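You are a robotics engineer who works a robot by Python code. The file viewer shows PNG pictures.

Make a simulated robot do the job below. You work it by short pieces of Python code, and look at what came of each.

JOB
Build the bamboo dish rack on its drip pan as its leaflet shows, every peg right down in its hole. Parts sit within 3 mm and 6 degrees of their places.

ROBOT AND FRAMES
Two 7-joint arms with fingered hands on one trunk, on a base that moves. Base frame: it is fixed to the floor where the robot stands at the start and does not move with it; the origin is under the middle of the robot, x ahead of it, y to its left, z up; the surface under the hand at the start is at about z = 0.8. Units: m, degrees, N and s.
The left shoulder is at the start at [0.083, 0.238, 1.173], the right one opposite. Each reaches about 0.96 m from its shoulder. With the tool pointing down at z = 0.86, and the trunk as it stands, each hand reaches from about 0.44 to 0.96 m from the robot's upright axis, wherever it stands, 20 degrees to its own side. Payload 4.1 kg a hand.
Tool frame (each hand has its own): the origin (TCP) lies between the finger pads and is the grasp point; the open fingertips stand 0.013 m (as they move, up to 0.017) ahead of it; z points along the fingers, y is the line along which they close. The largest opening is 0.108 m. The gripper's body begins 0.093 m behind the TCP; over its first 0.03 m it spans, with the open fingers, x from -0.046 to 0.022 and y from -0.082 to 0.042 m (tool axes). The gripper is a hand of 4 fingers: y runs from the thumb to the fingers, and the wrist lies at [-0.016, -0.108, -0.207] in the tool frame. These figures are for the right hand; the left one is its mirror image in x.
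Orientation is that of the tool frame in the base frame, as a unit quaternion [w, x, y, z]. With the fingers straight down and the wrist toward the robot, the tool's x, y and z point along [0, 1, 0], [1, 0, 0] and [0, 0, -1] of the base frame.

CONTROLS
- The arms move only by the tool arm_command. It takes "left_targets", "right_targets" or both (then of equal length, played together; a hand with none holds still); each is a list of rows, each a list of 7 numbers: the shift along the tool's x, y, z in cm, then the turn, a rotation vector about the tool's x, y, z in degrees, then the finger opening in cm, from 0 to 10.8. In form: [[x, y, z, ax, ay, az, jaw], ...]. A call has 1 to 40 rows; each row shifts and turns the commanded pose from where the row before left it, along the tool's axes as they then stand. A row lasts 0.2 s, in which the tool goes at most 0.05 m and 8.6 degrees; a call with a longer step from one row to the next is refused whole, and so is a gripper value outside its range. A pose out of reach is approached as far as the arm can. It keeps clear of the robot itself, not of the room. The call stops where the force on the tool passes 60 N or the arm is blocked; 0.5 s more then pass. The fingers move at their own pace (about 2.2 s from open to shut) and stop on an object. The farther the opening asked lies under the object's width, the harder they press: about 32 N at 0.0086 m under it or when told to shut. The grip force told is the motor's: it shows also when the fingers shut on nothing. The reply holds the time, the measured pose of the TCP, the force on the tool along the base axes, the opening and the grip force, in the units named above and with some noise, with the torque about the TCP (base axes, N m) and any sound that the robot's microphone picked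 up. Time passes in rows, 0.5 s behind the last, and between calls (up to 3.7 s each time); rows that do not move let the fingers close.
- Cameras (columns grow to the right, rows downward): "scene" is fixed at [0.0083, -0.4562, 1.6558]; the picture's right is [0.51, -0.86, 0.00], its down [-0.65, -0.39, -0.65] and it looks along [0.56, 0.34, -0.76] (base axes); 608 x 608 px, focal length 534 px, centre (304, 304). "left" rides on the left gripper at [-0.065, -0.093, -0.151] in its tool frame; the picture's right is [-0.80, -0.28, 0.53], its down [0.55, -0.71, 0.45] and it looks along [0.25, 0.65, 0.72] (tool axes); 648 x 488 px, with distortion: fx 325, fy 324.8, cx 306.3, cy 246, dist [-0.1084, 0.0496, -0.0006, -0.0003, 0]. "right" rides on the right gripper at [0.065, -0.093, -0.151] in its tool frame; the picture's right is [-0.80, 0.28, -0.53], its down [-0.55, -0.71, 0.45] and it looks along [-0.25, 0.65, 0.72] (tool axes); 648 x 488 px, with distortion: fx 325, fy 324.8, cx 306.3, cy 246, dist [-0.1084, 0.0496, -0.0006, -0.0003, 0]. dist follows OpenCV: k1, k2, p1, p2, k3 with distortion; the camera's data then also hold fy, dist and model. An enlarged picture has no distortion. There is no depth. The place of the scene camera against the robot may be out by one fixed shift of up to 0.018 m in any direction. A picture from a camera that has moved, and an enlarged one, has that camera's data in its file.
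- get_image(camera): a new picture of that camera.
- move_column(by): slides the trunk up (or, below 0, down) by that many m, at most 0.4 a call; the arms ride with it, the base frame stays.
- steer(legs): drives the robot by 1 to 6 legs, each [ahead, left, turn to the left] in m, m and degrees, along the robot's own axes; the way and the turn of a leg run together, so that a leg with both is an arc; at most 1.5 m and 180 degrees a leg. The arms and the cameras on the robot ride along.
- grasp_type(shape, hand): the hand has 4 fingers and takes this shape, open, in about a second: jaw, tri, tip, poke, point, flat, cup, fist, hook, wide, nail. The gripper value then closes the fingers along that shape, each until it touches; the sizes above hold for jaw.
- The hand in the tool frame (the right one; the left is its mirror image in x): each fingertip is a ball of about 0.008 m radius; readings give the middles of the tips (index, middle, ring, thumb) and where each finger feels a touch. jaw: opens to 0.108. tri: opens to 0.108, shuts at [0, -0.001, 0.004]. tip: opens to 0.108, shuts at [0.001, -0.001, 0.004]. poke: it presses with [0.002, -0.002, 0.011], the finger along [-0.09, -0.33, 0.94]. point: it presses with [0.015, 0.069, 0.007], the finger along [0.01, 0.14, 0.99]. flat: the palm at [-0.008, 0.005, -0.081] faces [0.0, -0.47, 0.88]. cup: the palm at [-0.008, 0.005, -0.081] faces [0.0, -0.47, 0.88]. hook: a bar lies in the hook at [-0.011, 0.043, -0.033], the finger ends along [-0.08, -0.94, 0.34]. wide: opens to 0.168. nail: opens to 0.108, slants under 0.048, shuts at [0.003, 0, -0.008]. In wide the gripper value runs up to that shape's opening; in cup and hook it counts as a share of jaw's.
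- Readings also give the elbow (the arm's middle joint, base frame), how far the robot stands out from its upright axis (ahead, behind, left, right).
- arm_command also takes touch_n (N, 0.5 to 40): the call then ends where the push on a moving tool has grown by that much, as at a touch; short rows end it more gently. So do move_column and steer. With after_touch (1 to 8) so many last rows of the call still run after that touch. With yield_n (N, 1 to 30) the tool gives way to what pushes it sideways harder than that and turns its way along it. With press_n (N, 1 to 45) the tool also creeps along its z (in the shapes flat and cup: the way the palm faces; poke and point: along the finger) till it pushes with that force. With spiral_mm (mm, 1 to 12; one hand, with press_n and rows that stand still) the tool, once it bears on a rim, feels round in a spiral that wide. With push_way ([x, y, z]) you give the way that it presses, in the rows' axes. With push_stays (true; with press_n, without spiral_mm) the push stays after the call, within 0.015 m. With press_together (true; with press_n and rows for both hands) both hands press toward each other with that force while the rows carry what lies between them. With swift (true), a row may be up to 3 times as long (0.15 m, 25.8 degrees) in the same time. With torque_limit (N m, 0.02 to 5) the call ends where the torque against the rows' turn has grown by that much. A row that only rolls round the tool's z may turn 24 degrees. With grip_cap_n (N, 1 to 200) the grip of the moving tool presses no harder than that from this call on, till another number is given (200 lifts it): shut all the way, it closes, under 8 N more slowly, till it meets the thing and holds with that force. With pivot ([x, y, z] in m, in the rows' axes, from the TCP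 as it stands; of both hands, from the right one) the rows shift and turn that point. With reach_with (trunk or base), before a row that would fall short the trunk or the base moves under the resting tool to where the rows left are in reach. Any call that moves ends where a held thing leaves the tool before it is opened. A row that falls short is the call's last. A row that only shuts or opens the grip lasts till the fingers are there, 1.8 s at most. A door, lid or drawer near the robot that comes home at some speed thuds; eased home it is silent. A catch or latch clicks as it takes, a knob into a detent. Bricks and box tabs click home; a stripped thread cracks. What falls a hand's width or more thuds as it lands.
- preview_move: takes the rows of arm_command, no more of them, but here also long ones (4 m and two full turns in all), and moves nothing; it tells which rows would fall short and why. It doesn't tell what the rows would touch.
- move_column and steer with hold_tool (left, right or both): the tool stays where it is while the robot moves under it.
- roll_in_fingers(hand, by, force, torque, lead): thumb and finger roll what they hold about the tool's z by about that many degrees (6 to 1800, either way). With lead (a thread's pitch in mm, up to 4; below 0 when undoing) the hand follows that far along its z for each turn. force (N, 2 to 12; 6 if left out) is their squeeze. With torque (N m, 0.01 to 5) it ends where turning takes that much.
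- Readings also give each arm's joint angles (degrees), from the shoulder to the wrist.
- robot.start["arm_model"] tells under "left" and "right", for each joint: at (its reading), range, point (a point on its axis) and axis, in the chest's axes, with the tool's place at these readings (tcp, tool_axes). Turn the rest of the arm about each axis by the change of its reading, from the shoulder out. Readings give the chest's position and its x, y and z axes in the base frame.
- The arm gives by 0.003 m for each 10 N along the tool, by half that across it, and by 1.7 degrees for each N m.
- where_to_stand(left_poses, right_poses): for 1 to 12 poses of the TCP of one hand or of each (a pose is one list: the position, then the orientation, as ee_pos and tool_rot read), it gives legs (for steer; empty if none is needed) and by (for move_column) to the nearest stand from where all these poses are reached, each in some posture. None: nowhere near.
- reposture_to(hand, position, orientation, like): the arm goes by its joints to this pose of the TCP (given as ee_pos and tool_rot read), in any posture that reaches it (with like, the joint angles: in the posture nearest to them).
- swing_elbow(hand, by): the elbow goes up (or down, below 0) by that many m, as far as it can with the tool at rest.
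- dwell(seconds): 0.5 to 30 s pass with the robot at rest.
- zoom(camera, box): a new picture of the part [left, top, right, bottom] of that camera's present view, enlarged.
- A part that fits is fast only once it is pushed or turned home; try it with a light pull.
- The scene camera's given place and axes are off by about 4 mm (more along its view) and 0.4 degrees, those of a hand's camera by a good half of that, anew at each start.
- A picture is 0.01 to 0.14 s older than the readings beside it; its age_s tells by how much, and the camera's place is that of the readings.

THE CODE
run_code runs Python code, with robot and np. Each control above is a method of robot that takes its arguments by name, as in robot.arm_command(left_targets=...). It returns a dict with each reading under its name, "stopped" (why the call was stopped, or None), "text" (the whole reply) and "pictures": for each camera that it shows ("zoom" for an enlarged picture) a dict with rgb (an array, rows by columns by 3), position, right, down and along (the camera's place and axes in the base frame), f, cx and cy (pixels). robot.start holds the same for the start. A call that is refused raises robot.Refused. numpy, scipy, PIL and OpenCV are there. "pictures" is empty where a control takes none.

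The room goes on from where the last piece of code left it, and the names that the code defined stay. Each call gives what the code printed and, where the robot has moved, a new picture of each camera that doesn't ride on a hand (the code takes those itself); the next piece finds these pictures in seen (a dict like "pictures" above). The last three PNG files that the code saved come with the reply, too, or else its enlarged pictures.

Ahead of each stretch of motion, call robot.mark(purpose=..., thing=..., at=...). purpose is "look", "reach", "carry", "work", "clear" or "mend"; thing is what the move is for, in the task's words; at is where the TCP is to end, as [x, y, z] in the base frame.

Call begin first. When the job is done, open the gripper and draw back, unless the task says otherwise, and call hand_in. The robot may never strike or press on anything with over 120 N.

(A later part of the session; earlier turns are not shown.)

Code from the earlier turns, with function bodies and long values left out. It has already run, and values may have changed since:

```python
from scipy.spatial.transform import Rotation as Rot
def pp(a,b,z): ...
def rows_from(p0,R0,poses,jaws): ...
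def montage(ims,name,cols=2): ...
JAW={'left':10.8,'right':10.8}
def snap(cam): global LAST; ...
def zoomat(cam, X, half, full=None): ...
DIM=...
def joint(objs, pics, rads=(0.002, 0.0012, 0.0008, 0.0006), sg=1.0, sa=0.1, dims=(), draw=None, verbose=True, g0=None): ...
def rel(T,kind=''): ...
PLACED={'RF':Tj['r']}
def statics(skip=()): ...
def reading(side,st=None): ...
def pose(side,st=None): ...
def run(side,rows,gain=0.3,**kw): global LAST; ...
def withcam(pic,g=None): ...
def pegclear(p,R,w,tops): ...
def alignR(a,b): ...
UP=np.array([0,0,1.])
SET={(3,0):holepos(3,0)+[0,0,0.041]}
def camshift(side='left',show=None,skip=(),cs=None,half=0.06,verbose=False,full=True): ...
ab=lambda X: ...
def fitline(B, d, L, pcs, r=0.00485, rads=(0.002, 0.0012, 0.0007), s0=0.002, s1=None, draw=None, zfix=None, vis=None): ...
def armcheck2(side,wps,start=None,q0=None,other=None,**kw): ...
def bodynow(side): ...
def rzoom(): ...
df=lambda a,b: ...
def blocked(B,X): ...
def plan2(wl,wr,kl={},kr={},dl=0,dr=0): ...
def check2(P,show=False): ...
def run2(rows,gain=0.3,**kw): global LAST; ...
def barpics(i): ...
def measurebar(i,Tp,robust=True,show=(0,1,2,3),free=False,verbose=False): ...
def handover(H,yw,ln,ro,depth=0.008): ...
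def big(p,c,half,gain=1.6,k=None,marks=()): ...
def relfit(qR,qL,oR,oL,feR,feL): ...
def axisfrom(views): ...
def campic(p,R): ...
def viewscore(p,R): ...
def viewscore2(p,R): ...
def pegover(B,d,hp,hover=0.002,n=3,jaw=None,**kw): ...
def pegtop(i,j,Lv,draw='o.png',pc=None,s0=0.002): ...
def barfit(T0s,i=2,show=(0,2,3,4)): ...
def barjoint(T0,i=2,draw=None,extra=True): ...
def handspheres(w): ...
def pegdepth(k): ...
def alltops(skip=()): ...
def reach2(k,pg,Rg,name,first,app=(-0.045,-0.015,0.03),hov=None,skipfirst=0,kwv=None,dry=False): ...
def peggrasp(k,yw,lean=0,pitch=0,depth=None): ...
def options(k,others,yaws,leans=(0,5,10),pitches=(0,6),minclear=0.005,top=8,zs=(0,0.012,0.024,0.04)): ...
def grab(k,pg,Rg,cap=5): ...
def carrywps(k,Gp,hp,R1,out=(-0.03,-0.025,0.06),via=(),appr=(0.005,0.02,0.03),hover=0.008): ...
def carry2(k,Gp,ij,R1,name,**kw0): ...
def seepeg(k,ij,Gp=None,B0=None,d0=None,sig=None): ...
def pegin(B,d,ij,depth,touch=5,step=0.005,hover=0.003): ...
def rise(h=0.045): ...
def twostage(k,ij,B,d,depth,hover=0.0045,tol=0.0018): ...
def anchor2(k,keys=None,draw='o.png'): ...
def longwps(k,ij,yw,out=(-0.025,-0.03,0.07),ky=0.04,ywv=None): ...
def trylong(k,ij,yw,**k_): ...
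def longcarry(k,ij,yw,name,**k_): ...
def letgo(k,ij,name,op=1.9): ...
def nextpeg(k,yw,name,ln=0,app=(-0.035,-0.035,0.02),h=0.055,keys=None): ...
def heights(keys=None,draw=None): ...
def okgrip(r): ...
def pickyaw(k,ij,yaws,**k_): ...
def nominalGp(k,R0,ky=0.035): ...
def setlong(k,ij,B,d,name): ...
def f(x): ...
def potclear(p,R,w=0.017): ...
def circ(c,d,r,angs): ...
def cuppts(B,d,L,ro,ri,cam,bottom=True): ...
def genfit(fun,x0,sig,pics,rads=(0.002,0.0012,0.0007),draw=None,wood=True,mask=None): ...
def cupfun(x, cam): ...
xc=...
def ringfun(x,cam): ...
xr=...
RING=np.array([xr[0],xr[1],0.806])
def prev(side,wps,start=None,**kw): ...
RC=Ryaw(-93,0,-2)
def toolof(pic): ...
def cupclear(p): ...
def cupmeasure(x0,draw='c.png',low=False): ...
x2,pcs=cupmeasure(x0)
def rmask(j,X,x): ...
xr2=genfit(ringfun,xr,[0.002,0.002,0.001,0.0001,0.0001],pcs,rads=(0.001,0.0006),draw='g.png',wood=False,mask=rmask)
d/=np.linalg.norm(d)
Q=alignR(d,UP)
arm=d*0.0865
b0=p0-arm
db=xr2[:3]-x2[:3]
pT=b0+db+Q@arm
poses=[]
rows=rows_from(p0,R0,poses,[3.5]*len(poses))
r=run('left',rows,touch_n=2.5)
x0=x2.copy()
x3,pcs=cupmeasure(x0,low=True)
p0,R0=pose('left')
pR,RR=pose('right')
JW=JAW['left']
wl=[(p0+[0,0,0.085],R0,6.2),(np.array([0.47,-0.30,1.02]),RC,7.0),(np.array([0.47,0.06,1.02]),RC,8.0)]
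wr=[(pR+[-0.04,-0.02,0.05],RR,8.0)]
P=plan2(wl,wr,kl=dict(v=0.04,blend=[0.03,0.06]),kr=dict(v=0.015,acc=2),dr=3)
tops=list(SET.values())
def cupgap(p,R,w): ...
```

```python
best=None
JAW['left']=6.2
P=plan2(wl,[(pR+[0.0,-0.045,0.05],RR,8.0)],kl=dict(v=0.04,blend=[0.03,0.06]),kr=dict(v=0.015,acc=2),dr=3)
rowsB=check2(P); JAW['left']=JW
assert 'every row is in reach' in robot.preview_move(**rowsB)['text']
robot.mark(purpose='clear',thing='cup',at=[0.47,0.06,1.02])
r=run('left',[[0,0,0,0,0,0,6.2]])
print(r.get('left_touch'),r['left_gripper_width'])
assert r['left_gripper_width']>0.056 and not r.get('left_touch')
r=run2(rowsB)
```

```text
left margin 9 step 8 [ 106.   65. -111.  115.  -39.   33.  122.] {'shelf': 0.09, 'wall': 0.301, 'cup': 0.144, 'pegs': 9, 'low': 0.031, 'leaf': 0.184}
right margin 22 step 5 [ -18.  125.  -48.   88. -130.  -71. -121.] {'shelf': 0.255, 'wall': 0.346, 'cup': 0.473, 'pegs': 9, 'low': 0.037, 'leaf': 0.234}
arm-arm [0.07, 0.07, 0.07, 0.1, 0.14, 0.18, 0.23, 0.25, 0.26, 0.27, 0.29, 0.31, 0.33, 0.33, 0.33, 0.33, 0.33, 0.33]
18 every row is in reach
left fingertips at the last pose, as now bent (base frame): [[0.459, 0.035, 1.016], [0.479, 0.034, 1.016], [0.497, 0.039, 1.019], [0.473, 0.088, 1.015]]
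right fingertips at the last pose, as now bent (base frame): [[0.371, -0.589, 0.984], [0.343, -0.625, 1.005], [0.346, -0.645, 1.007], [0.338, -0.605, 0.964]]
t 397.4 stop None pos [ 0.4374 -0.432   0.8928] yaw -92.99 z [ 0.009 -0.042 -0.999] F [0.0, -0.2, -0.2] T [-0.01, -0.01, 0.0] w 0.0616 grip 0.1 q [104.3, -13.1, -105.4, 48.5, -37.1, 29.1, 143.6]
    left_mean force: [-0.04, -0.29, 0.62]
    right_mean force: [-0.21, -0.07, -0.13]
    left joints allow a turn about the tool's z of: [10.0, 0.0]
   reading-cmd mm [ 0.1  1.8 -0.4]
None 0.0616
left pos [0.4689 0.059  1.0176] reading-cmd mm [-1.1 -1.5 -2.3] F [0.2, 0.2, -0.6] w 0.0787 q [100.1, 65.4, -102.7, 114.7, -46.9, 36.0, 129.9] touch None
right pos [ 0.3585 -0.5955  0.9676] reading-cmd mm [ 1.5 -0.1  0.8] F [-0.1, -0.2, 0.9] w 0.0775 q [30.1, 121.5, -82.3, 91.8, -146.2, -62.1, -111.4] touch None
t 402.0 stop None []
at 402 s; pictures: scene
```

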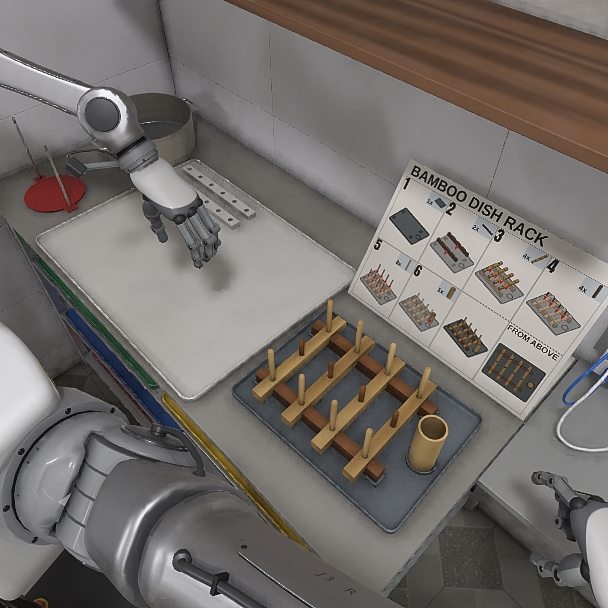

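```python
l_=snap('left'); r_=snap('right')
zA=zoomat('scene',pp(0,-0.02,0.85),0.21); zB=zoomat('right',pp(0,-0.05,0.86),0.2,r_); zC=zoomat('left',pp(0,0.02,0.86),0.17,l_)
zL=robot.zoom(camera='scene',box=[435,305,555,410])['pictures']['zoom']
montage([zA,zL,zB,zC],'m.png')
heights(draw='h.png')
```

```text
(0, -1) peg [ 0.4241 -0.1512  0.8415] tilt [-0.11 -0.06] r 4.85 L 86.3 [(0, 95, 0.16), (1, 94, 0.11)] 145
(0, 0) peg [ 0.4975 -0.1667  0.8415] tilt [0.06 0.07] r 4.85 L 41.2 [(0, 49, 0.04), (1, 48, 0.03)] 84
(0, 1) peg [ 0.5708 -0.1825  0.8415] tilt [-0.17 -0.12] r 4.85 L 86.5 [(0, 94, 0.16), (1, 91, 0.09)] 146
(1, -1) peg [ 0.409  -0.2198  0.8415] tilt [-0.1 -0.6] r 4.85 L 86.5 [(0, 95, 0.08), (1, 94, 0.15)] 151
(1, 0) peg [ 0.4833 -0.2353  0.8415] tilt [ 0.04 -0.14] r 4.85 L 41.3 [(0, 49, 0.1), (1, 45, 0.09)] 76
(1, 1) peg [ 0.556  -0.2508  0.8415] tilt [-0.31 -0.31] r 4.85 L 86.5 [(0, 93, 0.13), (1, 90, 0.11)] 140
(2, -1) peg [ 0.3942 -0.2887  0.8415] tilt [0.08 0.04] r 4.85 L 86.5 [(0, 95, 0.11), (1, 91, 0.12)] 136
(2, 0) peg [ 0.4681 -0.3048  0.8415] tilt [-0.23 -0.34] r 4.85 L 41.7 [(0, 49, 0.07), (1, 49, 0.08)] 79
(2, 1) peg [ 0.5408 -0.3199  0.8415] tilt [-0.12 -0.13] r 4.85 L 86.7 [(0, 95, 0.12), (1, 89, 0.09)] 147
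(3, -1) peg [ 0.3797 -0.3565  0.8415] tilt [-0.31 -0.09] r 4.85 L 87.0 [(0, 94, 0.13), (1, 95, 0.17)] 124
(3, 0) peg [ 0.4529 -0.3725  0.8415] tilt [-0.27 -0.34] r 4.85 L 41.6 [(0, 49, 0.1), (1, 49, 0.13)] 73
(3, 1) peg [ 0.5269 -0.3879  0.8415] tilt [-0.5  -0.05] r 4.85 L 87.7 [(0, 94, 0.13), (1, 69, 0.14)] 116
at 402 s; pictures: m.png, t.png, h.png
```

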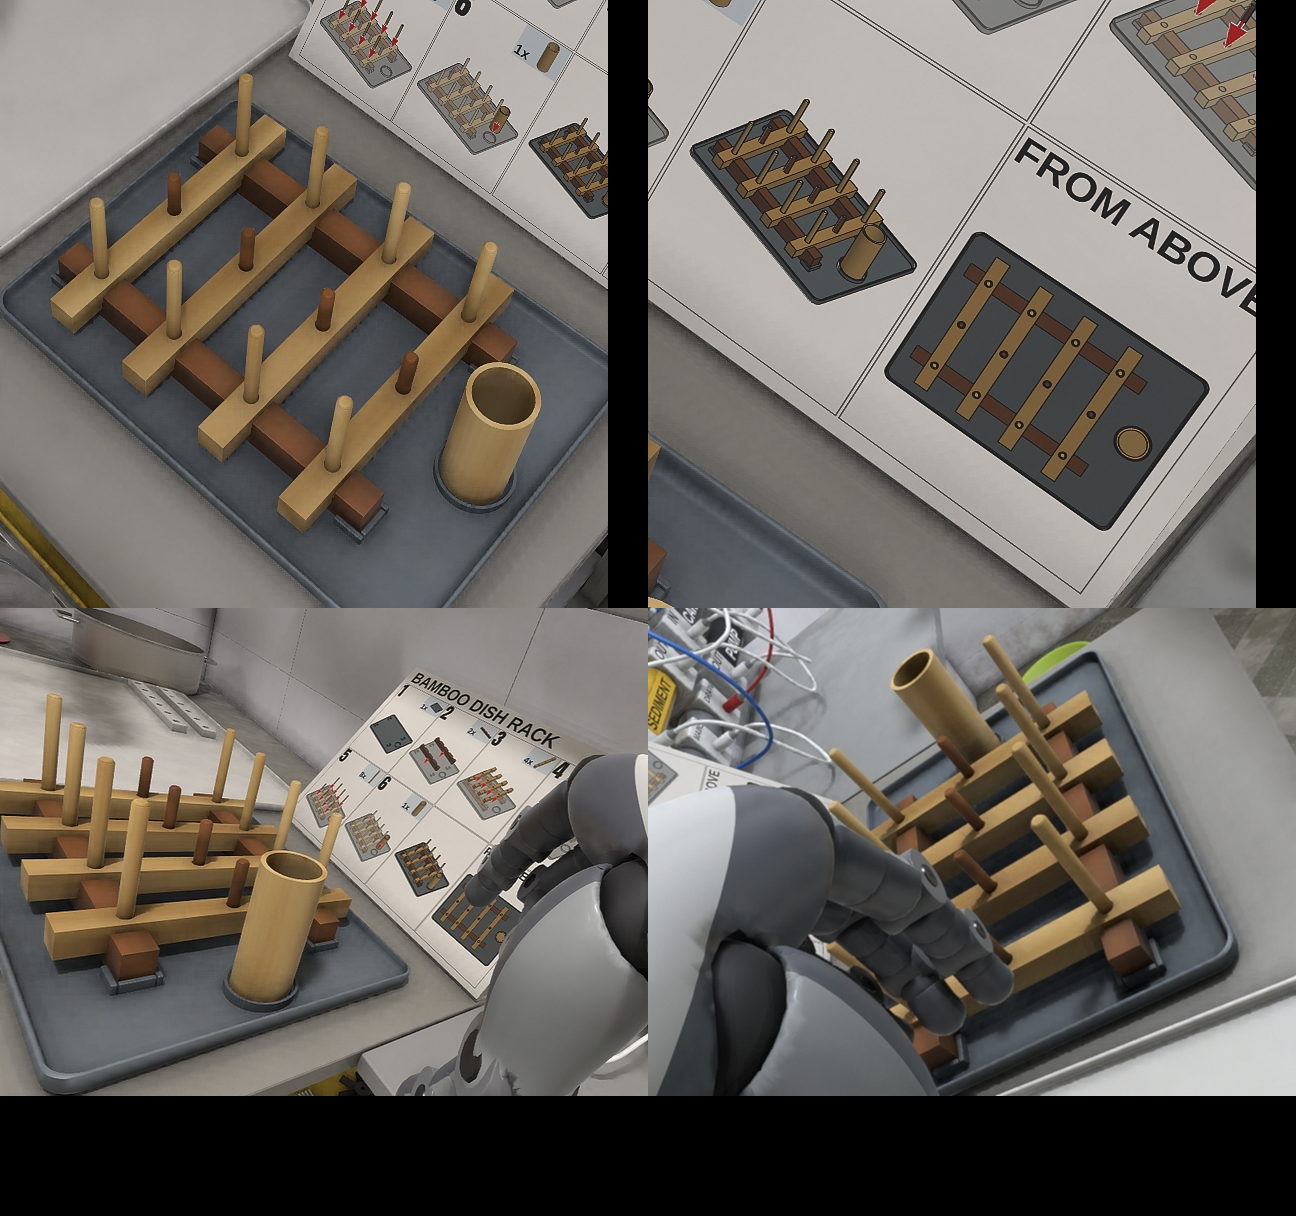

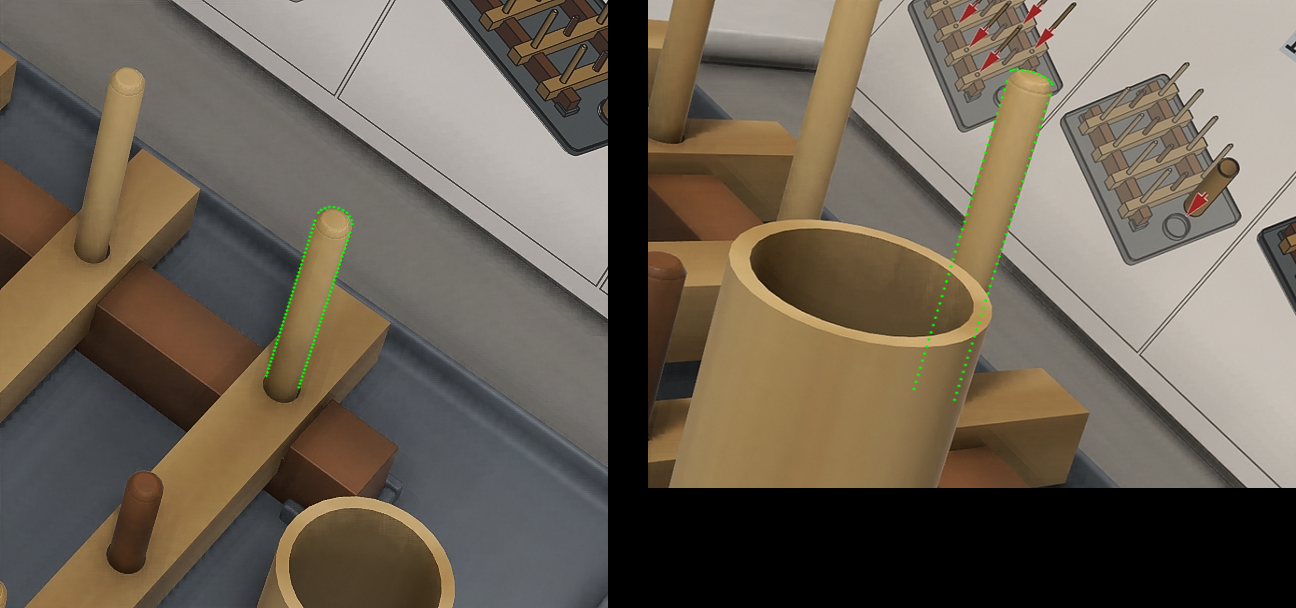

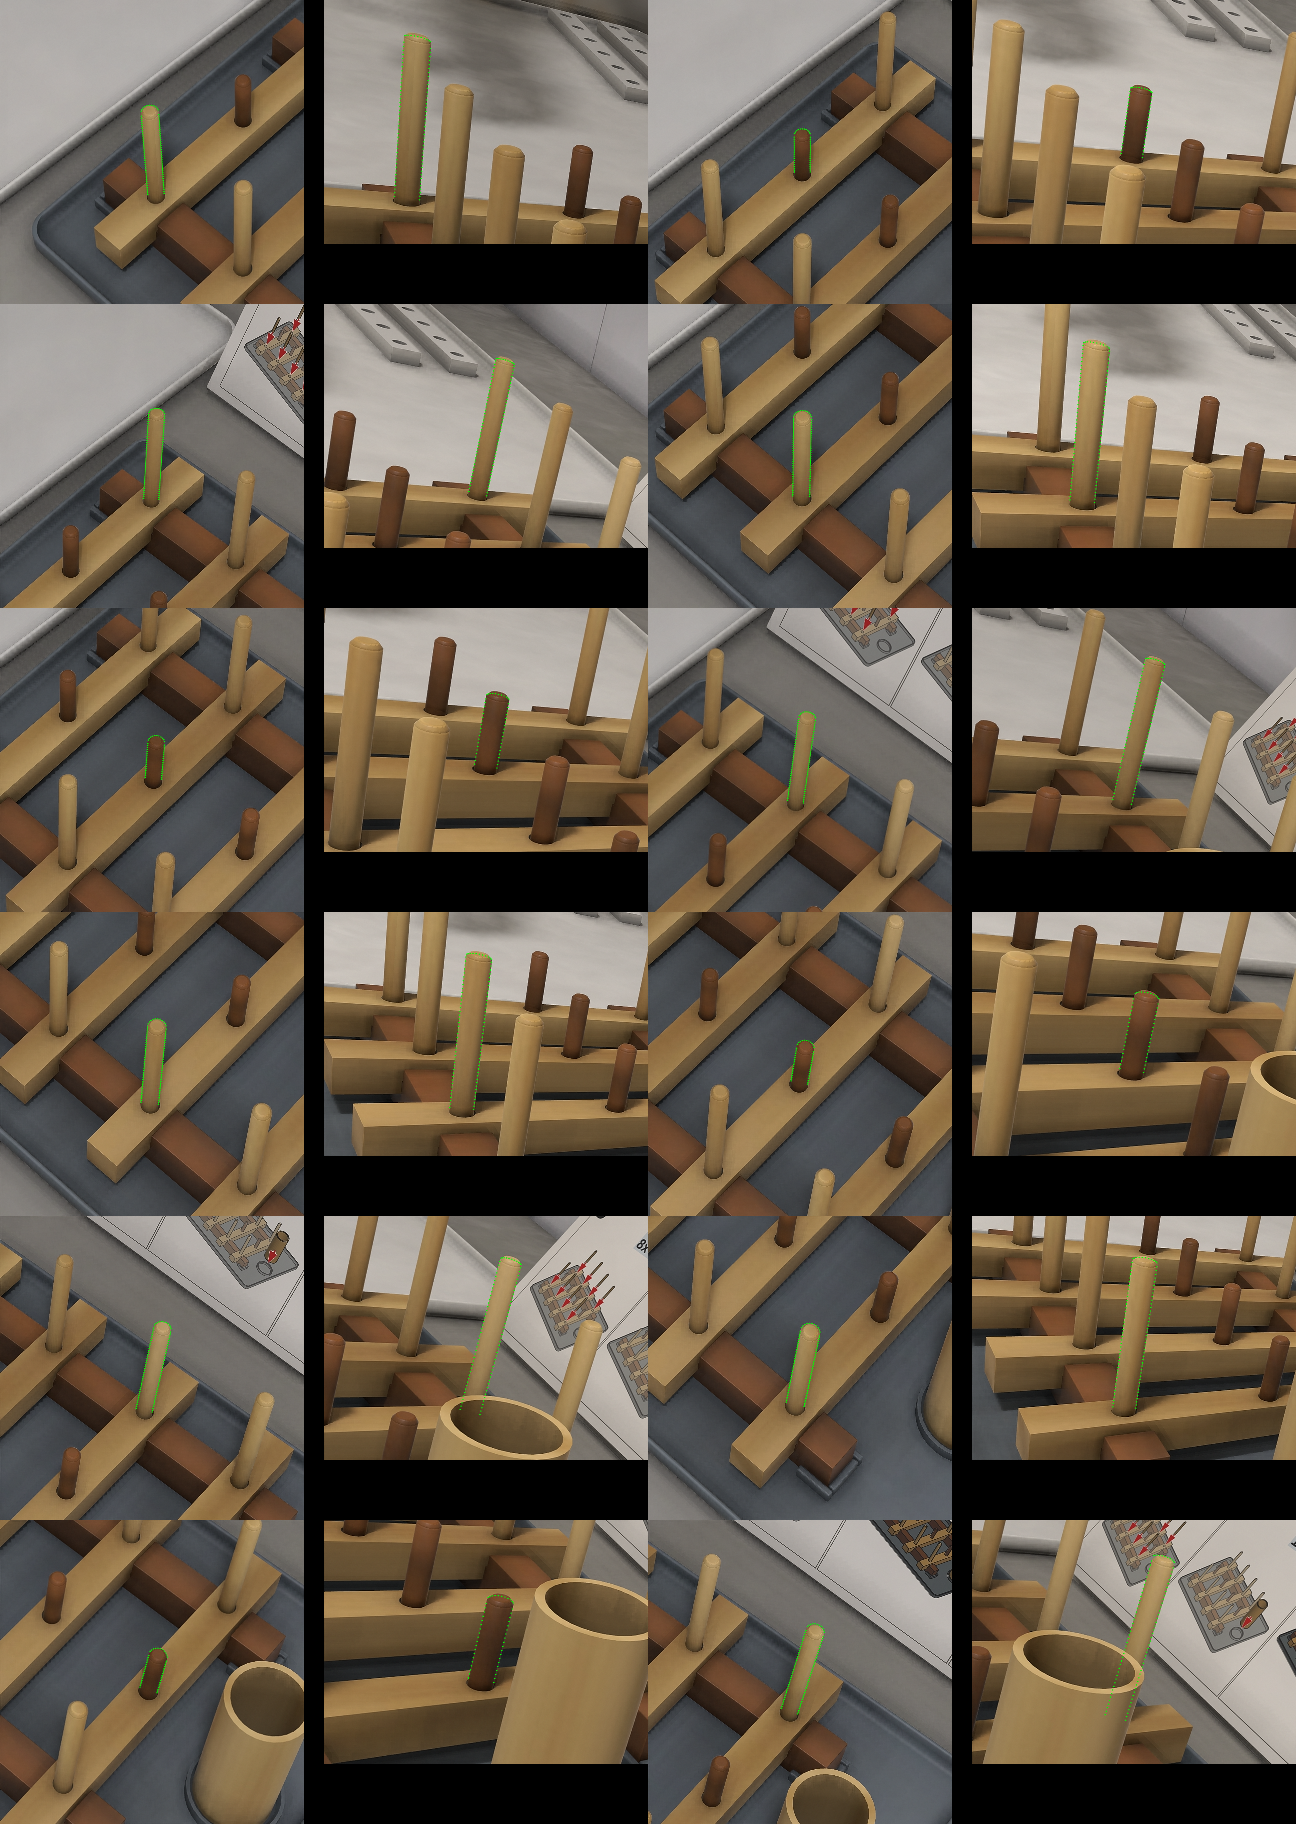

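```python
r_=snap('right')
pics=[zoomat('scene',pp(a,b,0.825),0.075) for a in (-0.075,0.075) for b in (-0.085,0.085)]+[zoomat('right',pp(-0.06,-0.07,0.83),0.08,r_),zoomat('right',pp(0.07,-0.05,0.83),0.09,r_),zoomat('right',pp(0,0.06,0.83),0.13,r_)]
o=statics()
for k in PLACED: o[k][2]=range(6)
o['pan'][2]=(0,1,5)
Tj,gp,_=joint(o,pics,rads=(0.002,0.0012,0.0008,0.0006),verbose=False,sg=1.2,sa=0.12)
for k in Tj: print(k,rel(Tj[k]))
cc=RING+[0,0,0.055]; pcs=[withcam(zoomat('scene',cc,0.07)),withcam(zoomat('right',cc,0.075,r_),gp['R'])]
def cm(j,X,x):
    m=X[:,2]>0.816; m[-15:]=False; return m
x4=genfit(cupfun,x3,[0.004,0.004,0.004,0.03,0.03,0.0001,0.0002,0.0002],pcs,rads=(0.002,0.0012,0.0007),draw='c.png',mask=cm)
print('cup bottom - ring top mm',((x4[:3]-xr2[:3])*1e3).round(2),'tilt',np.degrees(x4[3:5]).round(2),'top',round(x4[2]+x4[5],4))
print(DIM)
s0=robot.start['pictures']['scene']; s1=snap('scene'); montage([s0,s1],'s.png')
```

```text
pan a 0.28 b -0.11 z 814.17 | yaw 0.01 pitch 0.00 roll 0.00
RF a 75.77 b -0.10 z 806.44 | yaw 89.95 pitch 0.10 roll 0.24
RN a -74.21 b -0.22 z 806.45 | yaw 89.95 pitch 0.12 roll 0.24
X3 a 1.18 b -104.69 z 820.01 | yaw 0.04 pitch 0.01 roll 0.02
X0 a 1.24 b 105.75 z 819.64 | yaw 0.08 pitch -0.00 roll 0.05
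X1 a 1.35 b 35.35 z 819.78 | yaw 0.32 pitch 0.01 roll 0.07
X2 a 1.35 b -35.24 z 819.91 | yaw 0.04 pitch 0.01 roll 0.07
[ 0.4391 -0.435   0.8073 -0.0028  0.0007  0.1089  0.0225  0.0191] [(136, 0.04), (136, 0.05)]
cup bottom - ring top mm [ 0.49  0.93 -6.33] tilt [-0.16  0.04] top 0.9161
{'rail': {'L': 0.28, 'W': 0.022, 'H': 0.0291, 'nd': 0.008, 'nw': 0.023, 'pitch': 0.07, 'hd': 0.0106}, 'bar': {'L': 0.23, 'W': 0.022, 'H': 0.0218, 'nd': 0.008, 'nw': 0.023, 'pitch': 0.075, 'hd': 0.0106}, 'pan': {'t': np.float64(0.0035701743245168467), 'so': np.float64(0.013466492035667106), 'b0': np.float64(0.12212469396201657), 'b1': np.float64(0.14406356283507607), 'be': np.float64(0.14233502826926617), 'h': np.float64(0.007794647159131385), 'A': np.float64(0.0749747415956002), 'rb': np.float64(-0.16979243438976652), 'ri': np.float64(0.022804798648080184), 'ro': np.float64(0.026897451035186207), 'rh': np.float64(0.007738112371440944)}}
at 402 s; pictures: c.png, s.png
```

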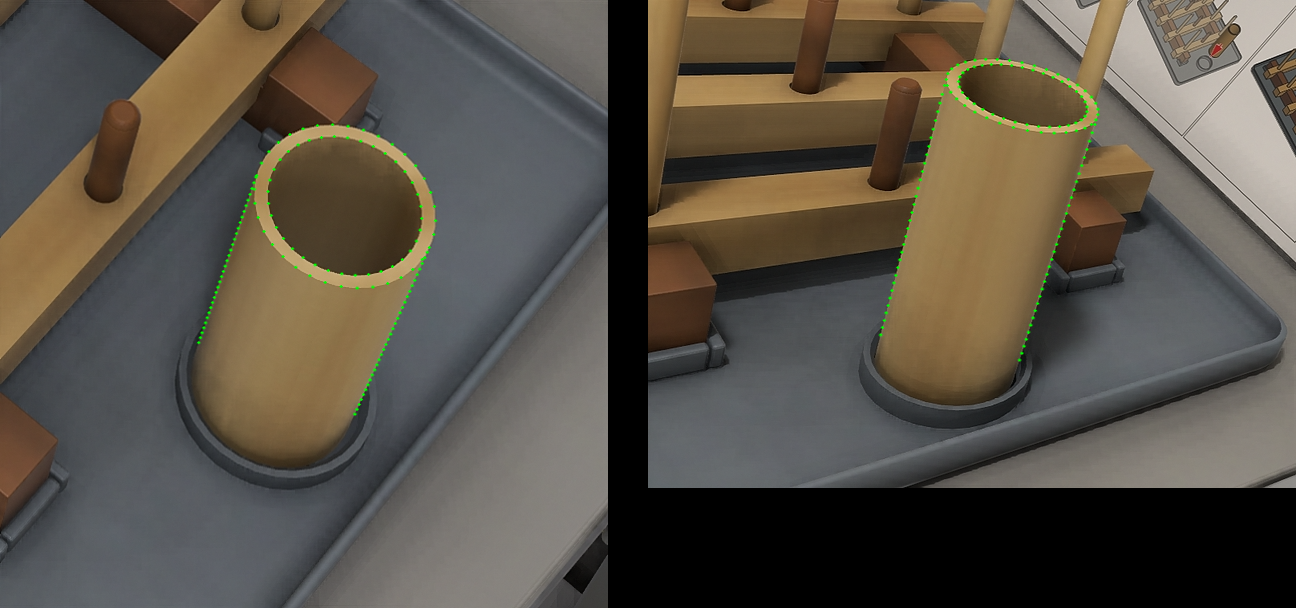

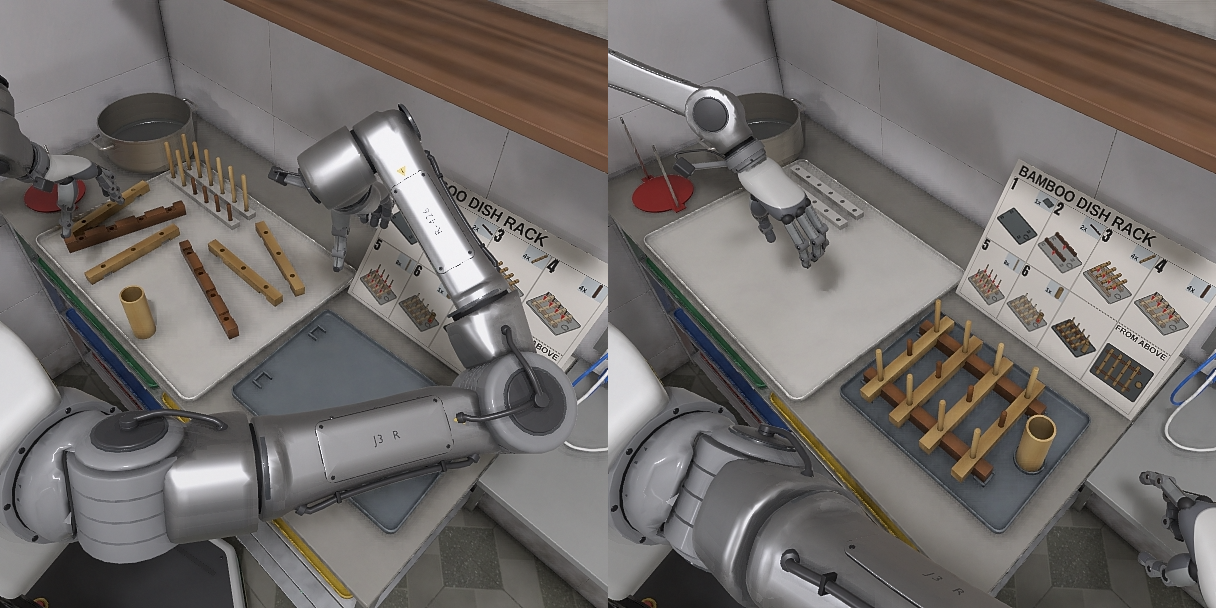

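Request:
hand_in()

```text
Handed in.
```

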